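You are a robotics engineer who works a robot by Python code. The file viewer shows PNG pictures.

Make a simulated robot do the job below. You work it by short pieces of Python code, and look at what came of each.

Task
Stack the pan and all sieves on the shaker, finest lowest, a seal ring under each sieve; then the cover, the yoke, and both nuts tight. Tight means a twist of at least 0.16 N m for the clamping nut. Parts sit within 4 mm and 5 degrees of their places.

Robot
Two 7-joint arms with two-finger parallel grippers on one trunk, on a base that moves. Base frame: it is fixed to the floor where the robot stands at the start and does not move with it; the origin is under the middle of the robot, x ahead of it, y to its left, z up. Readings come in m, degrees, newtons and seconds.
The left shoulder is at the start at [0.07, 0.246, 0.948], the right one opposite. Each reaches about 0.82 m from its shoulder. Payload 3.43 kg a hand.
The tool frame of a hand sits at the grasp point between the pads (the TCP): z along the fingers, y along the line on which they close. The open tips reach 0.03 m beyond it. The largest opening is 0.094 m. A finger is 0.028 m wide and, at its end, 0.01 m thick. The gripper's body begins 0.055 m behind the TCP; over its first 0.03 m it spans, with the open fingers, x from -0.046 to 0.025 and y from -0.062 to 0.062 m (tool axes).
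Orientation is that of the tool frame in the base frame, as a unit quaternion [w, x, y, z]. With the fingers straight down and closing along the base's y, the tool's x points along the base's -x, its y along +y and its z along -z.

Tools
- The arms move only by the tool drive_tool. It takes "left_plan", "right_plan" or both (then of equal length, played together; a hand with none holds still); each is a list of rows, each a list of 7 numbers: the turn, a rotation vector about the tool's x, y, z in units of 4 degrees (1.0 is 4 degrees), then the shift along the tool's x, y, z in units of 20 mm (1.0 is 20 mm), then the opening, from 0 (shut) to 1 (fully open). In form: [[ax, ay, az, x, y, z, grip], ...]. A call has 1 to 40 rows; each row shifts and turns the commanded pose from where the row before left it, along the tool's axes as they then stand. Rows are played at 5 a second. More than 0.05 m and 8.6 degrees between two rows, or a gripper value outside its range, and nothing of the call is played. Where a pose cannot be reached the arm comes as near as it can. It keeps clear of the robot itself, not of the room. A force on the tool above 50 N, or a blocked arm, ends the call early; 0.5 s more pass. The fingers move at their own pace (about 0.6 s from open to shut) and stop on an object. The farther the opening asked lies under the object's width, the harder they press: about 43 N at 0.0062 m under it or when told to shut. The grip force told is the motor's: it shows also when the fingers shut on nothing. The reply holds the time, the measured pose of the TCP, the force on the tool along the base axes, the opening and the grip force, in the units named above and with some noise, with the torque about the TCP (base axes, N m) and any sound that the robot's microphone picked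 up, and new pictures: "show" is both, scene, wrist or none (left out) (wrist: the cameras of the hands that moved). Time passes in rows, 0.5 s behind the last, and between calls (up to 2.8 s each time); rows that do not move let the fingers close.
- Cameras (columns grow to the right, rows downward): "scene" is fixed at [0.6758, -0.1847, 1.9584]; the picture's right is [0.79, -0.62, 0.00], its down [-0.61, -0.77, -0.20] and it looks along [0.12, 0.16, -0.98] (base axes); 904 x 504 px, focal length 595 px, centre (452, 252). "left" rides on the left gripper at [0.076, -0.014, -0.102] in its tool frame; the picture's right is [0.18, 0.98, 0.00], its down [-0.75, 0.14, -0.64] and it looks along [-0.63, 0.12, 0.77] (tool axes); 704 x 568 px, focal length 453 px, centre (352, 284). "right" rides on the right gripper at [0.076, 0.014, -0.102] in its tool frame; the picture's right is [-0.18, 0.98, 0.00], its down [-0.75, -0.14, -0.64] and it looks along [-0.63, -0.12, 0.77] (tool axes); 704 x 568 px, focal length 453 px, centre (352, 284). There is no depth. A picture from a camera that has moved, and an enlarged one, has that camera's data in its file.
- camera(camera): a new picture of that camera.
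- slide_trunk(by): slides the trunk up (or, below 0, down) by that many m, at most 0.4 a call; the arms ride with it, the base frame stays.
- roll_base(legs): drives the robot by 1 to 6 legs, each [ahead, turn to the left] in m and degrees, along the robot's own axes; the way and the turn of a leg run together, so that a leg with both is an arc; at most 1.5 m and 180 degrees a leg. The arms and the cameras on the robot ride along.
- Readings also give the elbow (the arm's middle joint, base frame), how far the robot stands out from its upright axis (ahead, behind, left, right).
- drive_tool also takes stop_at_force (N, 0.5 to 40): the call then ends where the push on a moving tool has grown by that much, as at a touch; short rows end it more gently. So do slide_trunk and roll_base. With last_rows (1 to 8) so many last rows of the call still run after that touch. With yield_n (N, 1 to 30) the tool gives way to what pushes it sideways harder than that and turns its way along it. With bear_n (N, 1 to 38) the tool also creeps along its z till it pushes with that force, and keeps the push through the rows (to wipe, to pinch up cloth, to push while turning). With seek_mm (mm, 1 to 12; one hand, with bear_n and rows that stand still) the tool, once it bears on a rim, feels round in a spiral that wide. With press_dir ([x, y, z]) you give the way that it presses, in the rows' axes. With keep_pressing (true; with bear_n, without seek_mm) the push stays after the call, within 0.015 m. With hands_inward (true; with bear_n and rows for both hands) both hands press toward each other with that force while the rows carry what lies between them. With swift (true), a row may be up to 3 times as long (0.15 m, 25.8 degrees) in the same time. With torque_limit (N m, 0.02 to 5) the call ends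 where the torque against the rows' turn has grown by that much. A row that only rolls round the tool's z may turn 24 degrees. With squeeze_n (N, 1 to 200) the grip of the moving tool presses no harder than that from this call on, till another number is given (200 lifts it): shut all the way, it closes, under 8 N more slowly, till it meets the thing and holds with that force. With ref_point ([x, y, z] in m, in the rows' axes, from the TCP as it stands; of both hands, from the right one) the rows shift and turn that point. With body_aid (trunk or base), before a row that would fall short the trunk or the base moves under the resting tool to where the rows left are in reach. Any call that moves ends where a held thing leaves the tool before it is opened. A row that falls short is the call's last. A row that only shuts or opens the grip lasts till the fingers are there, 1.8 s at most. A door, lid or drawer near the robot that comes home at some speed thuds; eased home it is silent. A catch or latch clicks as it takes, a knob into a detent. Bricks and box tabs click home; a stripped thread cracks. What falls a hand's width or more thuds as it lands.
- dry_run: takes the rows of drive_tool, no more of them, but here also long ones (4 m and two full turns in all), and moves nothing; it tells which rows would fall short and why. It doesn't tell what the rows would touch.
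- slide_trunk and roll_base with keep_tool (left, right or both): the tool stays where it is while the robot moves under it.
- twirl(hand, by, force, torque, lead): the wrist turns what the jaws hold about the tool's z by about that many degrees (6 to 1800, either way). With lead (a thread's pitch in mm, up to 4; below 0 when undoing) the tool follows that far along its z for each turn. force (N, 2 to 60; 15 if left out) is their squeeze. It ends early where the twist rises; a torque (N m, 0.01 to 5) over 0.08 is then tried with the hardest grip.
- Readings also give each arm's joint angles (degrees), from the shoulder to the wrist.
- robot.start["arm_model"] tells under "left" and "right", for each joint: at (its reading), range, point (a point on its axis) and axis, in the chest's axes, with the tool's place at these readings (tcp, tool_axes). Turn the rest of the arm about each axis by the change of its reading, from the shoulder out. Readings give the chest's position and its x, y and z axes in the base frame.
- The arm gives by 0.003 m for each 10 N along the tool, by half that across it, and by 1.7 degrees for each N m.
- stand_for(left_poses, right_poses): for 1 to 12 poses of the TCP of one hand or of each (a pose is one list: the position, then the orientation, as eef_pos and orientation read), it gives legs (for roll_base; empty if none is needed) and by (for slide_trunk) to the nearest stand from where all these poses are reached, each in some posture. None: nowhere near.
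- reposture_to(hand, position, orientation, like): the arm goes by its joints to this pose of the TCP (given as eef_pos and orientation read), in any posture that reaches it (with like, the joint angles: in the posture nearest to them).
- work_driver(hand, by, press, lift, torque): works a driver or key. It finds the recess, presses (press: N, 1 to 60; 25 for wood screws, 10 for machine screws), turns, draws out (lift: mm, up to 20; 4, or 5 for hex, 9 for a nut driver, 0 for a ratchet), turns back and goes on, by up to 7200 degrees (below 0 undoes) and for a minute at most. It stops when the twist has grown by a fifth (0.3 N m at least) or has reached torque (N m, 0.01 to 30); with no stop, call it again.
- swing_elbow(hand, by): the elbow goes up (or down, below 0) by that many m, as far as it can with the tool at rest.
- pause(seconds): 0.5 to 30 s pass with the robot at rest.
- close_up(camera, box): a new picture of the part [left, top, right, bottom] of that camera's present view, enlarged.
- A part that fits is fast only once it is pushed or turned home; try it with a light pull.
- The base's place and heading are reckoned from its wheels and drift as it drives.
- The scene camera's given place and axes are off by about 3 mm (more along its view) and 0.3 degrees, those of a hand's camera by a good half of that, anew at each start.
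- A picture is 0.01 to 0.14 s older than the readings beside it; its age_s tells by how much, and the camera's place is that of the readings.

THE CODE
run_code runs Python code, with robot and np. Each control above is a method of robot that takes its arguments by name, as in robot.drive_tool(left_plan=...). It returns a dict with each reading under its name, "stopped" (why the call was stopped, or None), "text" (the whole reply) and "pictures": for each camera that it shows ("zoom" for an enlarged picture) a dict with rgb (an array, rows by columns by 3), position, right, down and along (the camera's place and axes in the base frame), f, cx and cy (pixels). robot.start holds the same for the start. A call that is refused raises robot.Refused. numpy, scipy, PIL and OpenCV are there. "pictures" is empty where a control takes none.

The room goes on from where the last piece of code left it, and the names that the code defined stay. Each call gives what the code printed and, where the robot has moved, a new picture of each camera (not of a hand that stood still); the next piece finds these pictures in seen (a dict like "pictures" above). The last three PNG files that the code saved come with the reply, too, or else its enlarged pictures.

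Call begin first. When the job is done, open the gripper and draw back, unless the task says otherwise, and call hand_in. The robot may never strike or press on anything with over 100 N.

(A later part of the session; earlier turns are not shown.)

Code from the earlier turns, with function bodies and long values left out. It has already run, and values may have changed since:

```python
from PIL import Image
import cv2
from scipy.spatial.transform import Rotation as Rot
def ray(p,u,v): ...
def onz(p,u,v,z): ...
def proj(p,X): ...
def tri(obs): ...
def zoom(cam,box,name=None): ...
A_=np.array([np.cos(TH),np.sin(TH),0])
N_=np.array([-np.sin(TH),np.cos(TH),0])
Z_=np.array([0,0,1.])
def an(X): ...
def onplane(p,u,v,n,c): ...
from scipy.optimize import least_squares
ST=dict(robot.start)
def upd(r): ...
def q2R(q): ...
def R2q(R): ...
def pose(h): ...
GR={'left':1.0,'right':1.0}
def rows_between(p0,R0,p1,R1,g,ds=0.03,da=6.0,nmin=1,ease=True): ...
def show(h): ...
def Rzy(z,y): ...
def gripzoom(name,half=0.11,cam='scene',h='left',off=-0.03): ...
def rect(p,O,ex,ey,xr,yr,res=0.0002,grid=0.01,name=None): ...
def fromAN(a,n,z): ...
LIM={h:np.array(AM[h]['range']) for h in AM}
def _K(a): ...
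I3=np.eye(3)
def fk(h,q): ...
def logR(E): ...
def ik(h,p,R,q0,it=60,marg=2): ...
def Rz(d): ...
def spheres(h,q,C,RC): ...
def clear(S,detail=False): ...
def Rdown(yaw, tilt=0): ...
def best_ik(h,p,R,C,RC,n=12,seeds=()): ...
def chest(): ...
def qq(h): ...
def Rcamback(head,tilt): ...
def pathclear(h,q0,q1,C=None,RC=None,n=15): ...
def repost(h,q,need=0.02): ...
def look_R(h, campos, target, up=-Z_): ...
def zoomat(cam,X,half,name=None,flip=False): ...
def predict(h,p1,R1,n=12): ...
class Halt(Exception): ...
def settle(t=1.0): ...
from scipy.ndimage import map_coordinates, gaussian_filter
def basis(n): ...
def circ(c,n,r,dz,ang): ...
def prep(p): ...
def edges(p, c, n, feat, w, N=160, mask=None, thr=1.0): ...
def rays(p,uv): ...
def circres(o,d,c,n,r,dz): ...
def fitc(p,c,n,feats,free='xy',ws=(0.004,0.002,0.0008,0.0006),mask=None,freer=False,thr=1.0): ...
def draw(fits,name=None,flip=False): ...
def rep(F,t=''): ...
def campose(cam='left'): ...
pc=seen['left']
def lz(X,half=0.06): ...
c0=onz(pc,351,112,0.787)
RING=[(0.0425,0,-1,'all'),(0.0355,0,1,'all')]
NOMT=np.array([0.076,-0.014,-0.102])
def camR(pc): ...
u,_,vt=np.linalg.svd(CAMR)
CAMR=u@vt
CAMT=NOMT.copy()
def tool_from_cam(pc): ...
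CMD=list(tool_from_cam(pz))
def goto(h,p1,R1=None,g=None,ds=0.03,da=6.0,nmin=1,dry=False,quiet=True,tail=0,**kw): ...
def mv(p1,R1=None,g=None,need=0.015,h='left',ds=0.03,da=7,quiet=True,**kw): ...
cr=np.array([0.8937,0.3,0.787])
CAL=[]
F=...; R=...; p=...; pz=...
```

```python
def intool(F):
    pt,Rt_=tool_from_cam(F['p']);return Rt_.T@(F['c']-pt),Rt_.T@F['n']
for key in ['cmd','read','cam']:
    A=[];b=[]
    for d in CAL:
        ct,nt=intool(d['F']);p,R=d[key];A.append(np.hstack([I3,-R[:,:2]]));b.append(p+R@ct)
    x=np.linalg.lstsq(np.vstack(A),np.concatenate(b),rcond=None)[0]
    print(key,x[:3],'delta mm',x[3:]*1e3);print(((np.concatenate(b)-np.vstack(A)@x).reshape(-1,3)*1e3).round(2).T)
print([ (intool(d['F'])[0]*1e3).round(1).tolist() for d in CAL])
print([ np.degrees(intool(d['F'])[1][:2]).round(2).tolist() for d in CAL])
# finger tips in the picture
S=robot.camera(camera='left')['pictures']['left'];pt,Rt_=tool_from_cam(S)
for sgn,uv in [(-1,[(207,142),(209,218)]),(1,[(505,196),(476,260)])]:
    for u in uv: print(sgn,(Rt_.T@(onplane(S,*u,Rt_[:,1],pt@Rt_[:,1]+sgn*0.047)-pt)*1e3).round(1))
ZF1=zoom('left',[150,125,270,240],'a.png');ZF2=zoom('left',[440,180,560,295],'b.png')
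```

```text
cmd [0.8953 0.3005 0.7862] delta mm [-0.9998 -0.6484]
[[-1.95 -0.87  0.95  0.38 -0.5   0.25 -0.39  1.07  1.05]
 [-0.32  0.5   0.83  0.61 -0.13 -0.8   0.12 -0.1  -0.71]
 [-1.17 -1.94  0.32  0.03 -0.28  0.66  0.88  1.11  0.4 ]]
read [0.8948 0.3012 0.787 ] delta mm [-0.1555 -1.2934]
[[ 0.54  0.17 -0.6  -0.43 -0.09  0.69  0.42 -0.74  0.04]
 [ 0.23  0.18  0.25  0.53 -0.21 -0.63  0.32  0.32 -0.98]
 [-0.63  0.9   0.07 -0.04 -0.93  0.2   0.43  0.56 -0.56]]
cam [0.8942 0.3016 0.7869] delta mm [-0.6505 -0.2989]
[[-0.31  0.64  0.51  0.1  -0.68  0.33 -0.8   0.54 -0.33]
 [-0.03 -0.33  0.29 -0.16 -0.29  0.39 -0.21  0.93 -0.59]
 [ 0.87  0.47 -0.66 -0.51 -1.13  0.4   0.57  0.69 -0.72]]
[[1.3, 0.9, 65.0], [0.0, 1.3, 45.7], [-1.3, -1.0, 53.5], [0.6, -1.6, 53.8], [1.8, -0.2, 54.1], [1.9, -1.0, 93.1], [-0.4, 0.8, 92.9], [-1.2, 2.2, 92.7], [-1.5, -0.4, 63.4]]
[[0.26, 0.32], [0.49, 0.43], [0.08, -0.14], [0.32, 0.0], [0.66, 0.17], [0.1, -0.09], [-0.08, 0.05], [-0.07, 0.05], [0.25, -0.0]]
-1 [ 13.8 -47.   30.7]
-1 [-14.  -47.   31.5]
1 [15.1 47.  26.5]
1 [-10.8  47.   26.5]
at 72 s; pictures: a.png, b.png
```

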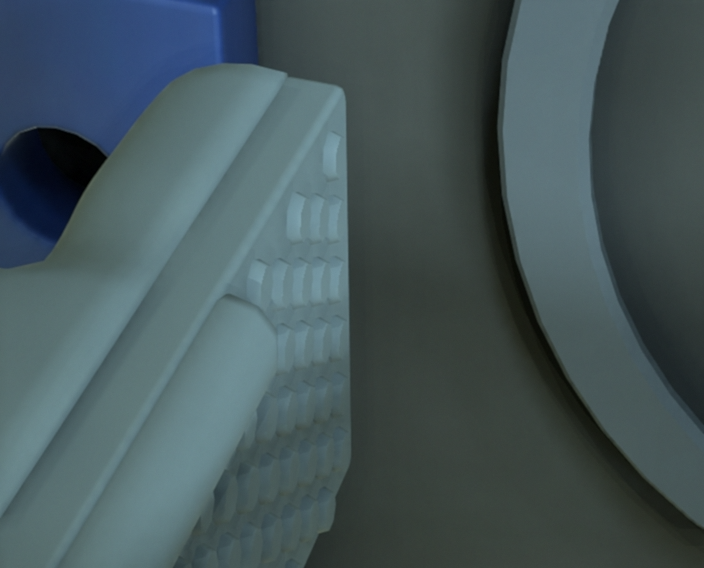

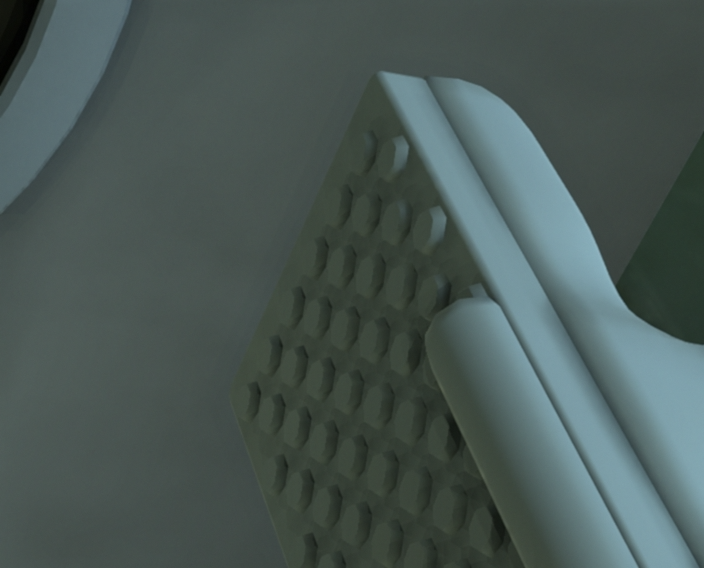

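```python
CAMT=NOMT+np.array([-0.0007,-0.0007,0])
def resync():
    p,R=pose('left');CMD[:]=[p,R]
mv([cr[0],cr[1],1.16],Rdown(160))
SC=np.array([0.7935,0.0329,0.84])
mv([SC[0],SC[1],1.14],Rdown(130),quiet=False);show('left')
p,R=pose('left');W=p+Z_*0.19
pw=zoomat('scene',W,0.16,'a.png')
rect(pw,W,A_,N_,(-0.1,0.1),(-0.1,0.1),res=0.00025,name='b.png')
C,RC=chest();print('J6 axis an',an(RC@fk('left',qq('left'))[3][5]))
print(predict('left',np.array([SC[0],SC[1],0.875]),Rdown(130)))
```

```text
err mm [-2.2  0.8 -1.8] deg [ 0.39  0.12 -0.13]
pred q [157.  37.  30. 102. -16. -93.  44.] got [157.  36.  30. 102. -16. -93.  44.] clear 0.094 0.092
left p [0.7913 0.0337 1.1382] an [ 0.7666 -0.1991  1.1382] z [-0.002  0.007 -1.   ] y [0.547 0.837 0.005] F [-0.9, 0.4, -0.8] M [-0.03, -0.02, 0.02] open 0.094 0.0 
   q [157.2, 36.4, 29.6, 101.9, -15.6, -92.7, 44.1] elbow an [0.616 0.097 1.377] chest [0.2589, -0.0591, 1.1679]
J6 axis an [-0.8641  0.0598  0.4997]
(True, array([126.3504,  34.5791,  24.6087, 106.1575, -50.7319, -52.7227,  42.0873]), {'post0': -0.023, 'post1': 0.008, 'wallR': 0.307, 'wallB': 0.317, 'frame': 0.534, 'bench': 0.214, 'table': 0.109})
at 78 s; pictures: scene, left, a.png, b.png
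```

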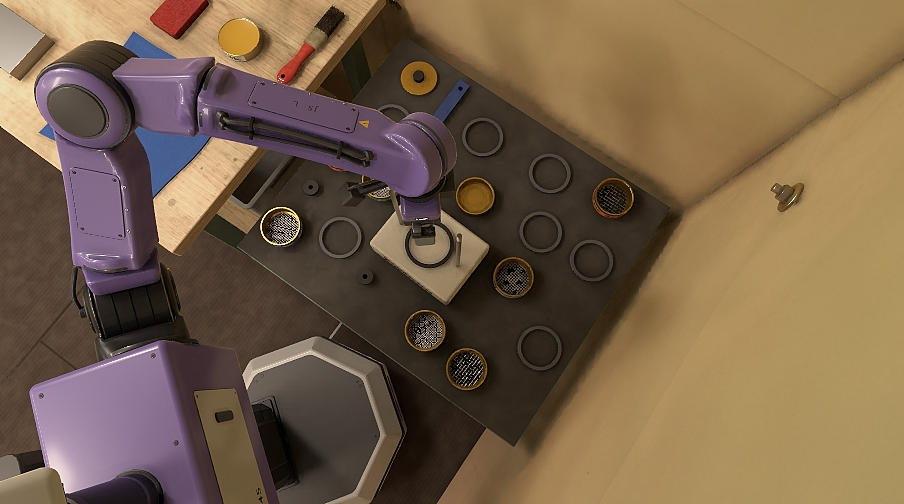

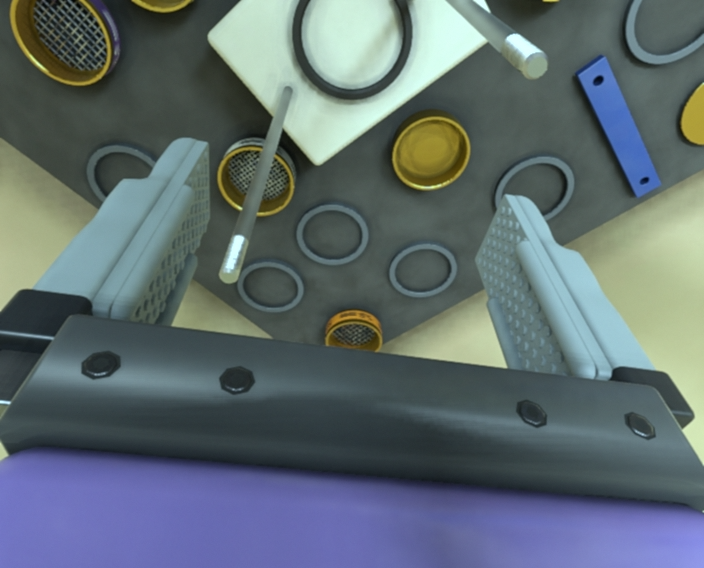

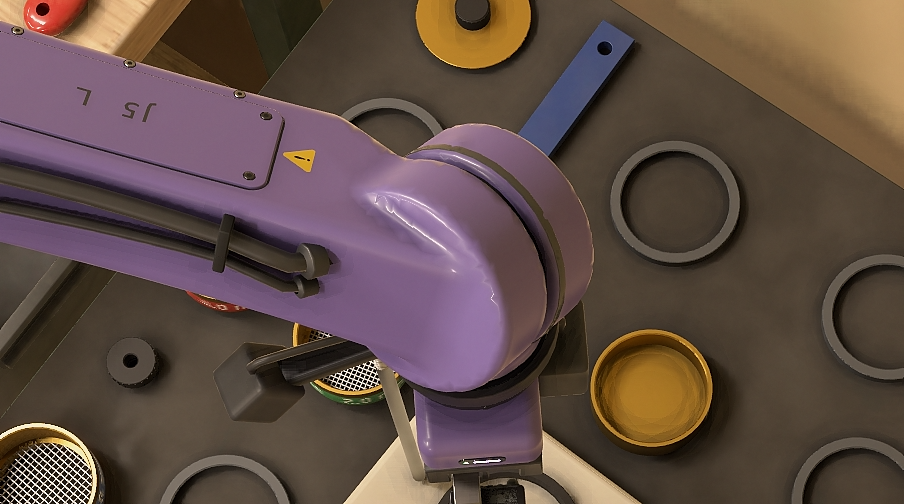

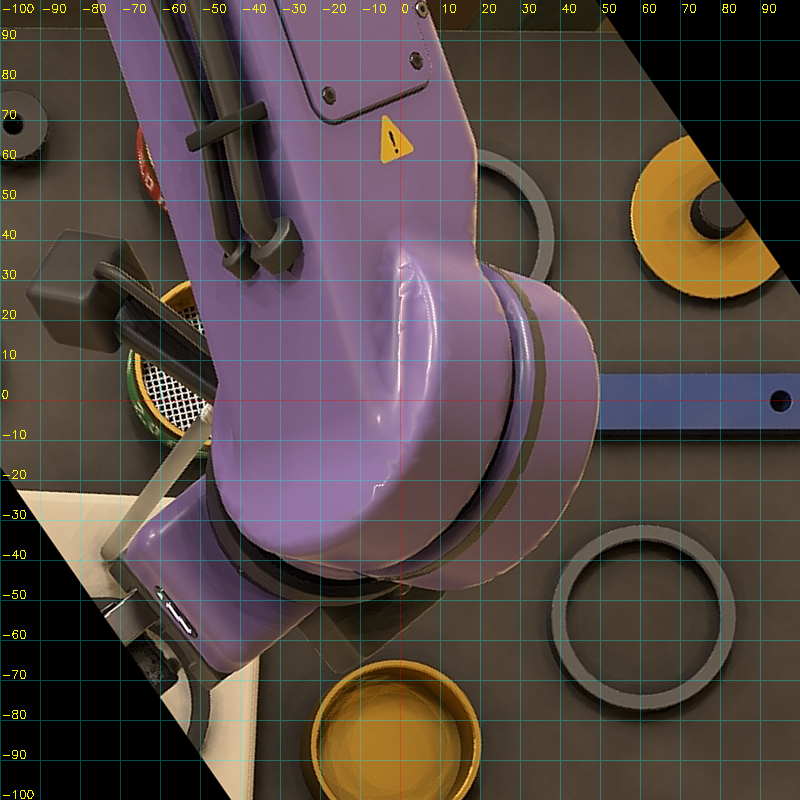

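```python
def spheres(h,q,C,RC):
    p,R,pts,axs=fk(h,q);p=C+RC@p;R=RC@R;pts=C+pts@RC.T
    S=[]
    for a,b,r,k in [(pts[1],pts[3],0.06,6),(pts[3],pts[4],0.055,4),(pts[4],pts[5],0.045,14)]:
        for s in np.linspace(0,1,k):S.append((*(a+(b-a)*s),r))
    S.append((*pts[5],0.053))
    for x,y,z,r in [(0,0,-.14,.037),(0,.025,-.1,.033),(0,-.025,-.1,.033),(0,.03,-.072,.031),(0,-.03,-.072,.031),(0,.052,-.06,.018),(0,-.052,-.06,.018),(0,.052,-.03,.018),(0,-.052,-.03,.018),(-.03,0,-.09,.024),(.082,-.014 if h=='left' else .014,-.112,.022),(.05,0,-.125,.015)]:
        S.append((*(p+R@[x,y,z]),r))
    return np.array(S)
def family(h,p,R,C,RC,q0,step=4,marg=4):
    # self-motion curve through q0
    pl,Rl=RC.T@(p-C),RC.T@R;q,ok=ik(h,pl,Rl,q0,marg=marg)
    if not ok:return []
    out=[q]
    for sg in (1,-1):
        qc=q.copy();prev=None
        for k in range(60):
            pp,RR,pts,axs=fk(h,qc);J=np.vstack([np.cross(axs,pp-pts).T,axs.T]);nv=np.linalg.svd(J)[2][-1]
            nv=nv*(sg*np.sign(nv[2]) if prev is None else np.sign(nv@prev));prev=nv
            qn,ok=ik(h,pl,Rl,qc+nv*step,marg=marg)
            if not ok or np.linalg.norm(qn-qc)<step*0.3:break
            qc=qn;out.append(qc) if sg>0 else out.insert(0,qc)
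    return out
def simulate(h,q,C,RC,p1,R1,n=12):
    p0,R0,_,_=fk(h,q);p0=C+RC@p0;R0=RC@R0;rv=Rot.from_matrix(R0.T@R1).as_rotvec();m=9;okall=True;lm=999
    for s in np.linspace(0,1,n+1)[1:]:
        q,ok=ik(h,RC.T@(p0+(p1-p0)*s-C),RC.T@R0@Rot.from_rotvec(rv*s).as_matrix(),q,marg=1);okall&=ok
        m=min(m,clear(spheres(h,q,C,RC)));lm=min(lm,(q-LIM[h][:,0]).min(),(LIM[h][:,1]-q).min())
    return okall,q,m,lm
C0,RC0=chest()
for th in [-35,-48,-60]:
  for zc in [1.17,1.25]:
    C=np.array([C0[0],C0[1],zc]);RC=Rz(17+th);print('th',th,'zc',zc)
    fam=family('left',np.array([SC[0],SC[1],1.15]),Rdown(130),C,RC,qq('left'),step=12)
    for q in fam[:7]:
        ok,q1,m,lm=simulate('left',q,C,RC,np.array([SC[0],SC[1],0.875]),Rdown(130))
        print('   ',q.round(0),'->',q1.round(0),ok,round(m,4),round(lm))
```

```text
th -35 zc 1.17
    [166.  16.  11. 101.   4. -82.  23.] -> [133.  13.   7. 106. -20. -35.  15.] True 0.0012 6
    [165.  20.  13. 101.   0. -83.  26.] -> [132.  16.   9. 106. -25. -36.  19.] True -0.0012 6
    [164.  25.  18. 101.  -5. -86.  32.] -> [131.  22.  13. 106. -35. -41.  28.] True -0.0061 8
    [161.  31.  24. 101. -10. -90.  38.] -> [129.  28.  18. 106. -44. -46.  36.] True -0.0129 10
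    [158.  36.  30. 101. -14. -94.  44.] -> [126.  35.  24. 106. -51. -52.  42.] True -0.0203 14
    [154.  41.  36. 101. -18. -99.  50.] -> [122.  41.  31. 106. -56. -59.  47.] True -0.0272 18
    [ 149.   45.   43.  101.  -20. -104.   55.] -> [118.  45.  38. 106. -60. -65.  51.] True -0.0329 22
th -35 zc 1.25
    [159. -18. -12. 107.  43. -67. -16.] -> [119. -12. -10.  99.  44. -28. -37.] True 0.0095 5
    [160. -12.  -9. 107.  35. -65. -12.] -> [119.  -8.  -7.  99.  32. -25. -29.] True 0.0095 11
    [160.  -7.  -5. 107.  27. -64.  -6.] -> [120.  -4.  -4.  99.  21. -24. -21.] True 0.0095 12
    [161.  -1.  -2. 107.  19. -63.  -0.] -> [120.  -1.  -1.  99.  10. -24. -13.] True 0.0095 12
    [161.   5.   2. 107.  11. -63.   6.] -> [120.   3.   1.  99.  -1. -24.  -5.] True 0.0095 12
    [160.  10.   5. 107.   3. -64.  12.] -> [120.   6.   4.  99. -11. -24.   4.] True 0.0087 12
    [160.  16.   9. 107.  -4. -66.  19.] -> [119.  10.   6.  99. -22. -26.  12.] True 0.0058 13
th -48 zc 1.17
    [ 166.   70.   34.  113.  -22. -123.   74.] -> [130.  74.  27. 118. -70. -76.  58.] True -0.0421 6
    [ 159.   73.   42.  113.  -21. -127.   78.] -> [126.  76.  32. 118. -71. -78.  59.] True -0.0425 13
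    [ 152.   75.   50.  113.  -21. -131.   81.] -> [121.  78.  39. 118. -72. -81.  60.] True -0.0427 20
    [ 145.   76.   59.  113.  -20. -134.   84.] -> [114.  79.  46. 118. -72. -83.  60.] True -0.0427 22
    [ 137.   77.   67.  113.  -19. -137.   87.] -> [107.  80.  54. 118. -72. -85.  61.] True -0.0425 22
    [ 130.   77.   75.  113.  -18. -140.   89.] -> [100.  81.  62. 118. -73. -86.  61.] True -0.0424 22
    [ 122.   78.   84.  113.  -17. -143.   92.] -> [ 91.  81.  70. 118. -73. -88.  62.] True -0.0422 22
th -48 zc 1.25
    [ 166.   73.   23.  119.  -37. -109.   67.] -> [117.  63.  25. 111. -78. -56.  55.] True -0.0278 6
    [ 160.   77.   31.  119.  -37. -113.   70.] -> [115.  65.  28. 111. -79. -58.  56.] True -0.0297 13
    [ 152.   79.   39.  119.  -37. -116.   73.] -> [112.  67.  31. 111. -80. -60.  56.] True -0.0319 20
    [ 145.   80.   48.  119.  -37. -119.   75.] -> [109.  69.  36. 111. -81. -63.  57.] True -0.0345 22
    [ 137.   81.   56.  119.  -37. -121.   76.] -> [104.  71.  42. 111. -81. -66.  57.] True -0.037 22
    [ 129.   82.   65.  119.  -36. -123.   78.] -> [ 98.  73.  49. 111. -82. -68.  58.] True -0.0392 22
    [ 121.   82.   73.  119.  -36. -124.   79.] -> [ 91.  74.  57. 111. -83. -71.  58.] True -0.0409 22
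th -60 zc 1.17
    [  97.   99.  115.  121.   -3. -160.  107.] -> [104. 107.  59. 127. -76. -93.  61.] True -0.038 12
    [  89.   99.  122.  121.   -5. -156.  103.] -> [ 93. 105.  68. 127. -76. -90.  60.] True -0.039 14
    [  81.  100.  129.  121.   -8. -153.   99.] -> [ 84. 104.  76. 127. -76. -87.  59.] True -0.0395 14
    [  74.  101.  135.  121.  -10. -149.   96.] -> [ 76. 104.  83. 127. -75. -85.  59.] True -0.0399 14
    [  66.  103.  142.  121.  -13. -144.   91.] -> [ 69. 104.  89. 127. -75. -83.  58.] True -0.0402 13
th -60 zc 1.25
    [ 146.  108.   59.  128.  -18. -160.  105.] -> [ 166.  146.   18.  116.  -69. -163.   84.] False -0.0194 1
    [ 140.  107.   64.  128.  -22. -154.  100.] -> [ 155.  146.   21.  119.  -96. -125.   55.] True -0.0139 1
    [ 132.  106.   70.  128.  -25. -149.   96.] -> [ 150.  136.   20.  119.  -94. -115.   56.] True -0.0237 11
    [ 125.  106.   76.  128.  -27. -145.   92.] -> [138. 117.  20. 119. -91. -95.  57.] True -0.0328 14
    [ 117.  105.   83.  128.  -29. -141.   89.] -> [121. 103.  30. 119. -89. -80.  57.] True -0.0396 14
    [ 108.  105.   91.  128.  -30. -137.   86.] -> [105.  99.  43. 119. -88. -75.  57.] True -0.0408 14
    [ 100.  105.   98.  128.  -32. -134.   83.] -> [ 93.  98.  53. 119. -88. -73.  57.] True -0.0407 14
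at 78 s; pictures: none, as the robot has not moved
```

```python
def trunk(zc):
    d=zc-ST['chest position'][2];d=min(d,ST['trunk travel left (down, up)'][1]-0.003)
    r=upd(robot.slide_trunk(by=float(d)));resync()
    if r['stopped']: raise Halt(r['text'])
def lz(X,half=0.06):
    S=campose();c=proj(S,X);d=(np.array(X)-S['position'])@S['along'];w=half*S['f']/d;wy=w*568/704
    w=min(w,352);wy=min(wy,284);c=np.clip(c,[w,wy],[704-w,568-wy])
    return fixcam(zoom('left',[c[0]-w,c[1]-wy,c[0]+w,c[1]+wy]))
def fixcam(p):
    # correct the given camera place by the calibrated mount offset
    R=camR(p)@CAMR.T;p['position']=np.array(p['position'])+R@(CAMT-NOMT);return p
def jmove(q,need=0.02,zmin=1.135):
    C,RC=chest();q0=qq('left');q=np.array(q,float)
    n=int(np.ceil(np.abs(q-q0).max()/70))
    zs=[(C+RC@fk('left',q0+(q-q0)*s)[0])[2] for s in np.linspace(0,1,15)]
    if min(zs)<zmin: raise Halt('path sinks to %.3f'%min(zs))
    for i in range(1,n+1):
        r=repost('left',q0+(q-q0)*i/n,need)
        if r is None or r['stopped']: raise Halt('jmove')
    resync()
trunk(1.25)
C,RC=chest()
q,ok=ik('left',RC.T@(np.array([SC[0],SC[1],1.15])-C),RC.T@Rdown(130),[160,-7,-5,107,27,-64,-6]);print(q,ok)
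jmove(q);mv([SC[0],SC[1],1.15],Rdown(130),tail=2);show('left')
pa=lz([0.7769,0.0984,1.095],0.02);pb=lz([0.8101,-0.0326,1.095],0.02)
POSTTOP=[(0.0034,0,0,'all')]
for pz,c,nm in [(pa,[0.7769,0.0984,1.095],'a.png'),(pb,[0.8101,-0.0326,1.095],'b.png')]:
    F=fitc(pz,c,Z_,POSTTOP,ws=(0.0025,0.001,0.0005),freer=True);rep(F);draw(F,nm)
```

```text
[160.2557  -6.7298  -4.9783 106.3226  27.2389 -64.2309  -5.9183] True
q [160.5, -6.2, -4.6, 106.8, 26.5, -63.7, -5.6] stopped None minclear post0 0.069
left p [0.7931 0.0311 1.1504] an [ 0.7675 -0.2021  1.1504] z [ 0.003  0.003 -1.   ] y [0.541 0.841 0.004] F [1.0, 0.5, 0.0] M [0.01, 0.0, -0.02] open 0.094 0.0 
   q [160.5, -6.7, -4.4, 106.9, 26.4, -63.5, -5.2] elbow an [ 0.512 -0.065  1.51 ] chest [0.2587, -0.059, 1.2489]
 c [0.7747 0.0976 1.095 ] an [ 0.7694 -0.1332  1.095 ] tilt [0. 0.] r [np.float64(3.73)] inl 135 / 150 med 0.078
 c [ 0.8083 -0.0299  1.095 ] an [ 0.7642 -0.2649  1.095 ] tilt [0. 0.] r [np.float64(3.86)] inl 147 / 159 med 0.036
at 82 s; pictures: scene, right, left, a.png, b.png
```

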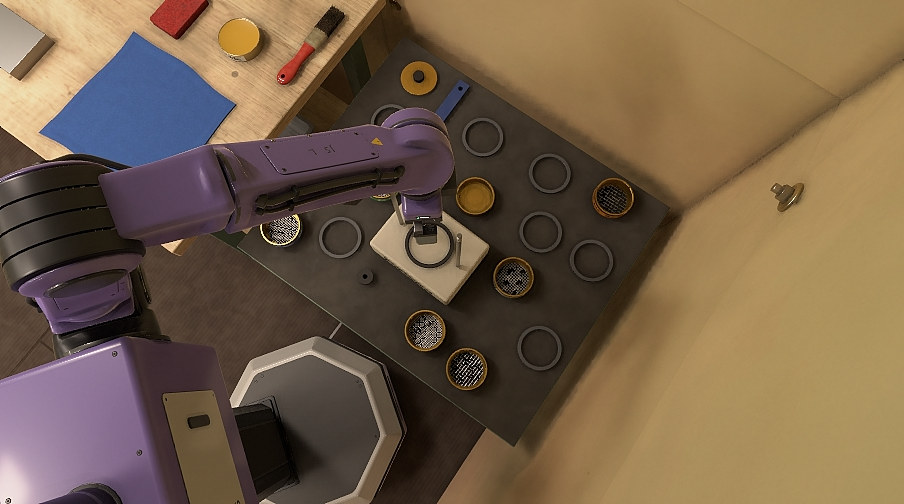

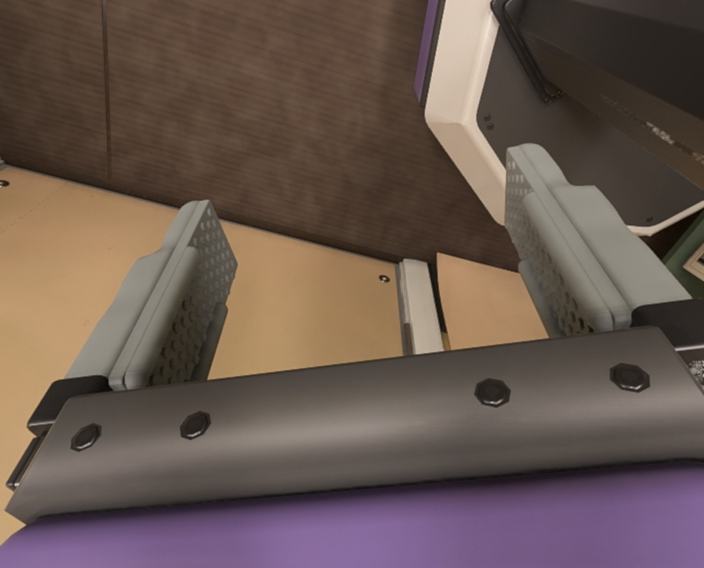

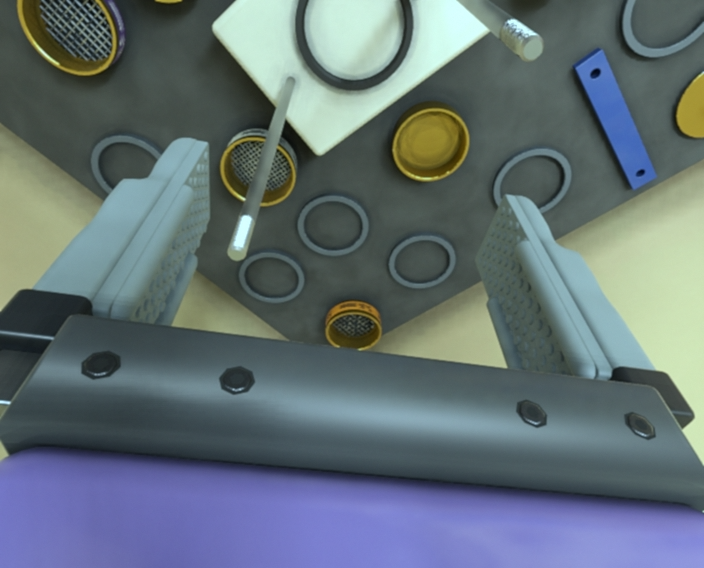

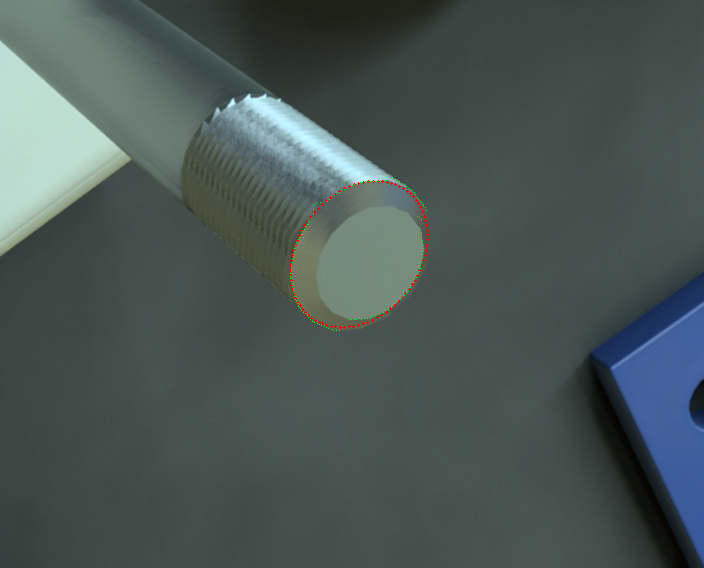

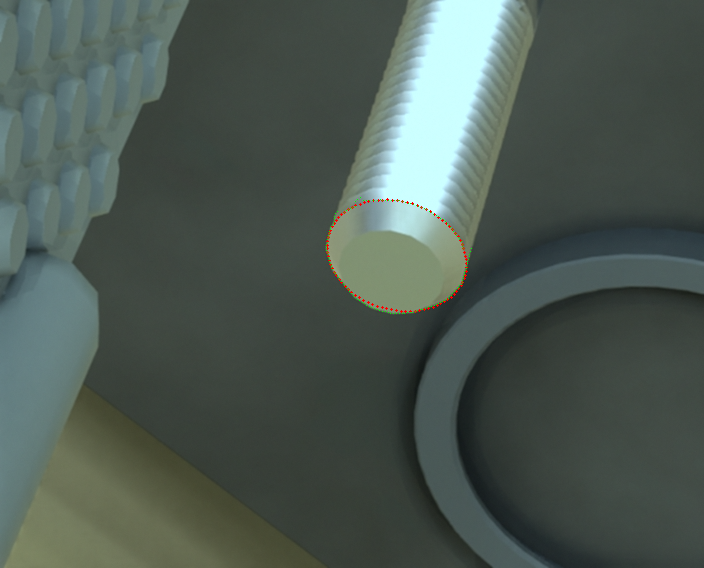

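```python
PV=[(pa,pb)]
SC=np.array([0.7925,0.0325,0.84])
for z in [1.12,1.10]:
    mv([SC[0],SC[1],z],Rdown(130),tail=2,need=0.005)
    PV.append((lz([0.7755,0.098,1.093],0.02),lz([0.81,-0.032,1.093],0.02)))
Image.fromarray(np.vstack([np.hstack([v[0]['rgb'] for v in PV]),np.hstack([v[1]['rgb'] for v in PV])])).save('a.png')
mv([SC[0],SC[1],1.0],Rdown(130),tail=2,need=0.005,quiet=False);show('left')
ps1=lz(SC,0.085);Image.fromarray(ps1['rgb']).save('b.png')
```

```text
err mm [-0.4  1.5  0.1] deg [ 0.26 -0.32  0.12]
pred q [141.  -5.  -4. 109.  22. -38. -15.] got [141.  -6.  -4. 109.  23. -38. -15.] clear 0.016 0.014
left p [0.7921 0.034  1.0001] an [ 0.7674 -0.1991  1.0001] z [ 0.006  0.005 -1.   ] y [0.543 0.84  0.007] F [-0.2, 0.3, -0.8] M [-0.03, 0.0, 0.0] open 0.094 0.1 
   q [140.8, -6.0, -4.1, 108.6, 22.6, -38.1, -15.4] elbow an [ 0.583 -0.111  1.456] chest [0.2578, -0.0585, 1.2501]
at 86 s; pictures: scene, left, b.png
```

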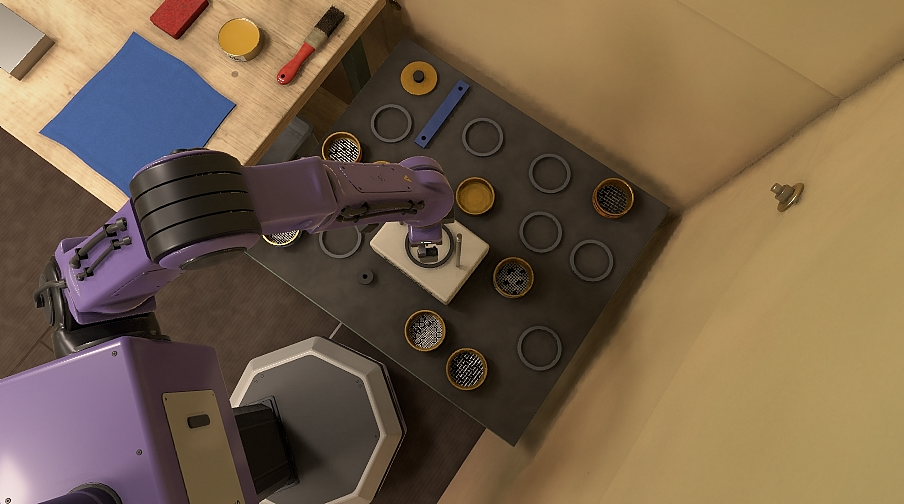

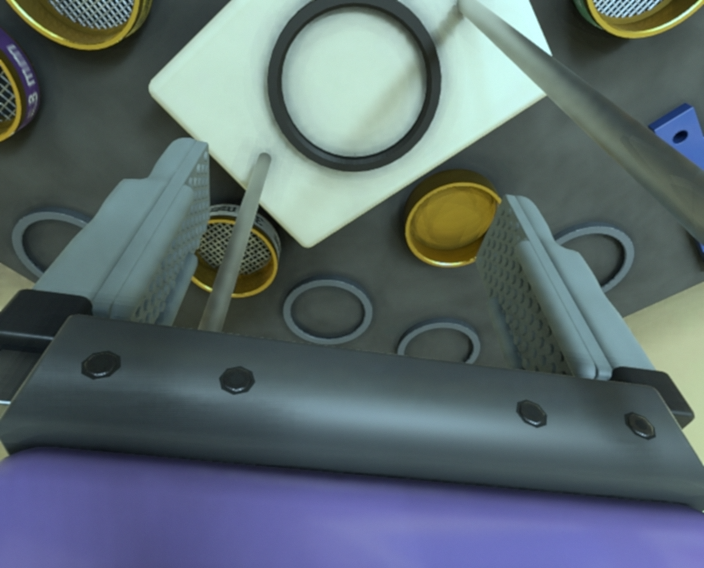

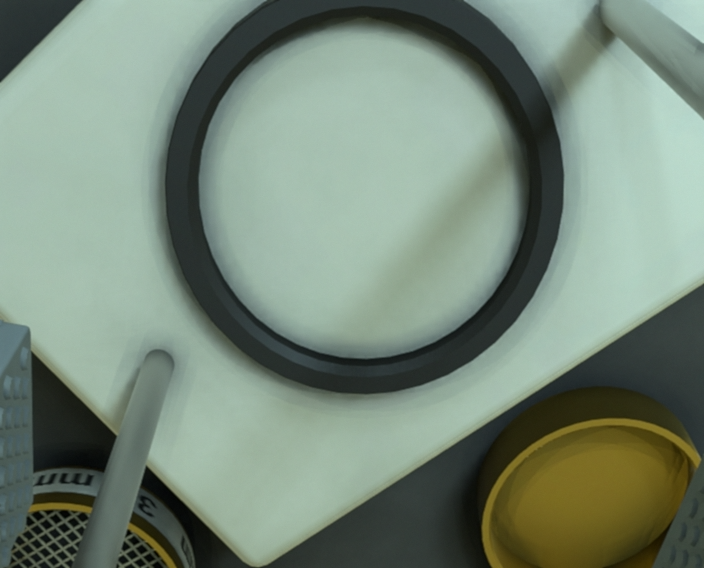

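```python
mv([SC[0],SC[1],0.95],Rdown(130),tail=2,need=0.005,ds=0.01,quiet=False);show('left')
ps2=lz(SC,0.07)
mv([SC[0],SC[1],0.91],Rdown(130),tail=2,need=0.005,ds=0.005,quiet=False,stop_at_force=5);show('left')
ps3=lz(SC,0.06);Image.fromarray(ps3['rgb']).save('b.png')
zoomat('scene',[SC[0],SC[1],1.095],0.13,'c.png')
Image.fromarray(np.vstack([np.hstack([v[0]['rgb'] for v in PV]),np.hstack([v[1]['rgb'] for v in PV])])).resize((1584,852)).save('a.png')
```

```text
err mm [ 0.2 -2.  -1.6] deg [ 0.26 -0.32  0.12]
pred q [132.  -5.  -4. 106.  22. -32. -18.] got [132.  -5.  -4. 106.  21. -32. -17.] clear 0.014 0.016
left p [0.7927 0.0305 0.9484] an [ 0.767  -0.2026  0.9484] z [ 0.006  0.005 -1.   ] y [0.543 0.84  0.007] F [0.6, 0.3, 0.4] M [0.01, -0.01, -0.04] open 0.094 0.0 
   q [132.5, -5.4, -3.7, 105.8, 21.3, -31.6, -17.4] elbow an [ 0.604 -0.122  1.422] chest [0.2578, -0.0585, 1.2501]
err mm [ 0.6  0.6 -0.9] deg [ 0.08 -0.14  0.01]
pred q [126.  -4.  -4. 103.  21. -28. -19.] got [126.  -5.  -4. 103.  20. -27. -19.] clear 0.009 0.01
left p [0.7931 0.0331 0.9091] an [ 0.7681 -0.2002  0.9091] z [ 0.002  0.001 -1.   ] y [0.545 0.839 0.002] F [0.1, 0.8, -0.1] M [-0.01, 0.02, 0.02] open 0.094 0.0 
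   q [125.8, -4.6, -3.6, 102.8, 20.2, -27.1, -18.8] elbow an [ 0.623 -0.13   1.397] chest [0.2578, -0.0586, 1.2501]
at 91 s; pictures: scene, left, b.png, c.png, a.png
```

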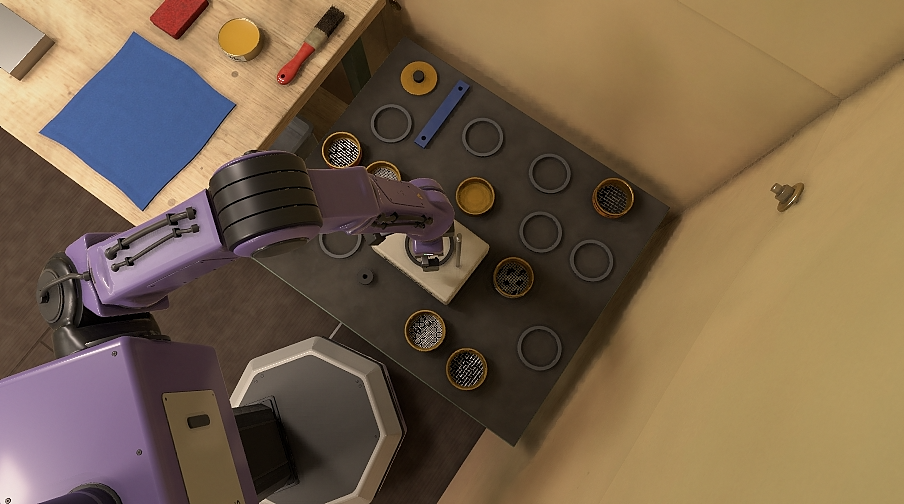

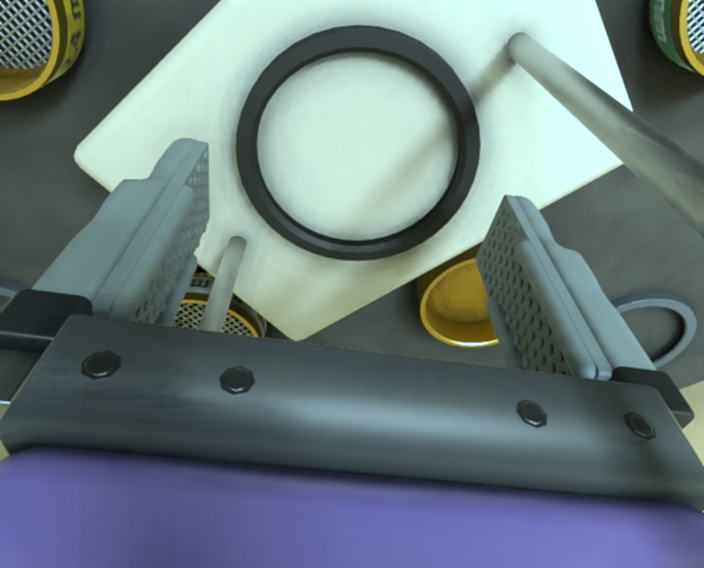

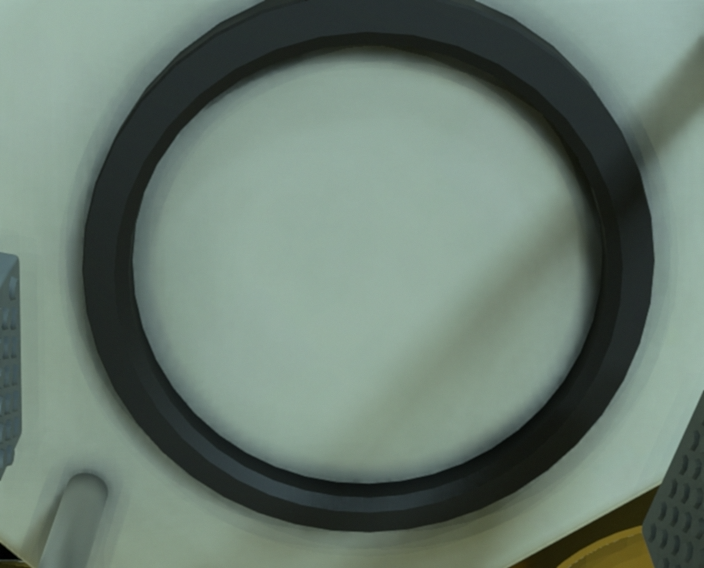

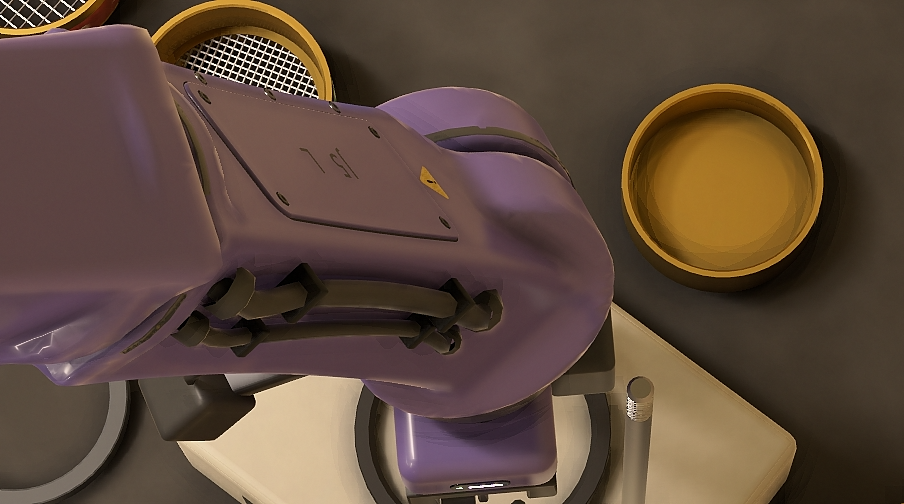

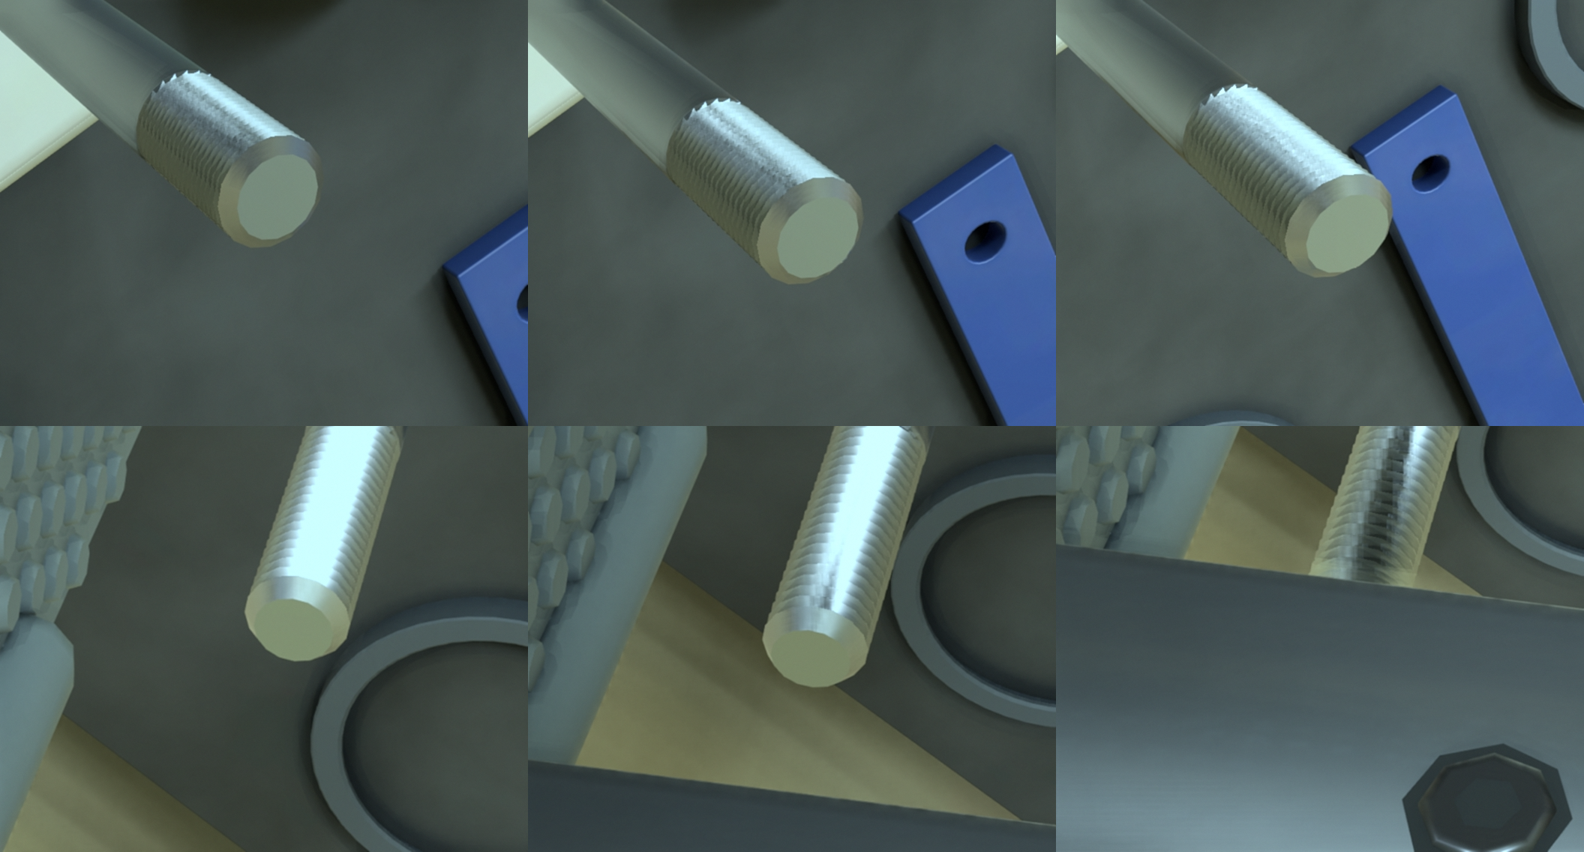

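```python
pk=robot.camera(camera='left')['pictures']['left'];pk=fixcam(pk)
ps4=fixcam(zoom('left',[200,10,520,268]))
def fitmulti(ps,c,feats,fz=True,ws=(0.004,0.002,0.001,0.0006),mask=None,share=None):
    # feats: [r,dz,pol,side]; fits centre xy and each feature's r and dz (feature 0 fixes z); per-view shift has a 0.5 mm prior
    c=np.array(c,float);feats=[list(f) for f in feats];sh=np.zeros((len(ps),3));nf=len(feats)
    for w in ws:
        Ds=[[rays(p,edges(p,c+sh[j],Z_,f,w,mask=mask)) for f in feats] for j,p in enumerate(ps)]
        def res(x):
            out=[]
            for j,p in enumerate(ps):
                for i,f in enumerate(feats):
                    ri=share[i] if share else i
                    out.append(circres(p['position'],Ds[j][i],c+x[:3]+sh[j]+x[3+2*nf+3*j:6+2*nf+3*j],Z_,f[0]+x[3+ri],f[1]+(x[3+nf+i] if i else 0))*1000)
            return np.concatenate(out+[(sh.ravel()+x[3+2*nf:])*1000*0.6,x[:3+2*nf]*10])
        s=least_squares(res,np.zeros(3+2*nf+3*len(ps)),loss='soft_l1',f_scale=0.15,x_scale=1e-3);x=s.x
        c=c+x[:3];sh=sh+x[3+2*nf:].reshape(-1,3)
        for i,f in enumerate(feats): f[0]+=x[3+(share[i] if share else i)];f[1]+=x[3+nf+i] if i else 0
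    print('c',c,'feats',[(round(f[0]*1e3,2),round(f[1]*1e3,2)) for f in feats],'shifts',(sh*1e3).round(1).tolist(),'med',np.median(np.abs(s.fun)).round(3))
    return c,feats
cs,SEAT=fitmulti([ps1,ps2,ps4],[0.7925,0.0325,0.843],[(0.047,0,1,'far'),(0.047,-0.008,1,'near'),(0.0395,-0.008,-1,'far'),(0.0395,-0.004,-1,'near')],share=[0,0,2,2])
F=fitc(ps4,cs,Z_,SEAT,free='xyz');rep(F);draw(F,'a.png')
# post tips
TIP=[(0.003,0,0,'all'),(0.004,-0.001,0,'near')]
sc=704/528
for k,uvs in [(0,[(278,197),(818-528,237),(1347-1056,233)]),(1,[(299,630-426),(815-528,658-426)])]:
    X=tri([(PV[i][k],u*sc,v*sc) for i,(u,v) in enumerate(uvs)]);print(X,[onz(PV[i][k],u*sc,v*sc,1.092) for i,(u,v) in enumerate(uvs)])
mv([SC[0],SC[1],1.0],Rdown(130),need=0.005,ds=0.015)
mv([SC[0],SC[1],1.15],Rdown(130),need=0.005);show('left')
```

```text
c [0.721  0.0589 1.0915] feats [(np.float64(4.0), 0.0), (np.float64(4.0), np.float64(-0.22)), (np.float64(3.27), np.float64(9.04)), (np.float64(3.27), np.float64(8.87))] shifts [[-0.0, 0.0, 0.0], [0.0, 0.0, 0.0], [0.0, 0.0, 0.0]] med 0.004
numpy/_core/fromnumeric.py:3860: RuntimeWarning: Mean of empty slice.
  return _methods._mean(a, axis=axis, dtype=dtype,
numpy/_core/_methods.py:144: RuntimeWarning: invalid value encountered in scalar divide
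  ret = ret.dtype.type(ret / rcount)
 c [0.721  0.0589 1.0915] an [ 0.7067 -0.1545  1.0915] tilt [0. 0.] r [np.float64(4.0), np.float64(4.0), np.float64(3.27), np.float64(3.27)] inl 0 / 0 med nan
(array([0.7772, 0.0997, 1.0891]), [array([-0.1, -4. ]), array([ 23.2, -15.3]), array([-23.5,  18.4])]) [array([0.7764, 0.0989, 1.092 ]), array([0.7762, 0.0975, 1.092 ]), array([0.775, 0.1  , 1.092])]
(array([ 0.8107, -0.0323,  1.0919]), [array([-6.1, -2.3]), array([6.6, 2.3])]) [array([ 0.811, -0.032,  1.092]), array([ 0.8103, -0.0325,  1.092 ])]
left p [0.7923 0.0313 1.1492] an [ 0.7668 -0.2017  1.1492] z [ 0.006  0.005 -1.   ] y [0.541 0.841 0.007] F [1.1, -0.3, -0.2] M [0.04, 0.04, 0.02] open 0.094 0.1 
   q [160.6, -6.4, -4.2, 107.3, 25.9, -63.0, -5.1] elbow an [ 0.516 -0.067  1.512] chest [0.2577, -0.0586, 1.2496]
at 95 s; pictures: scene, left, a.png
```

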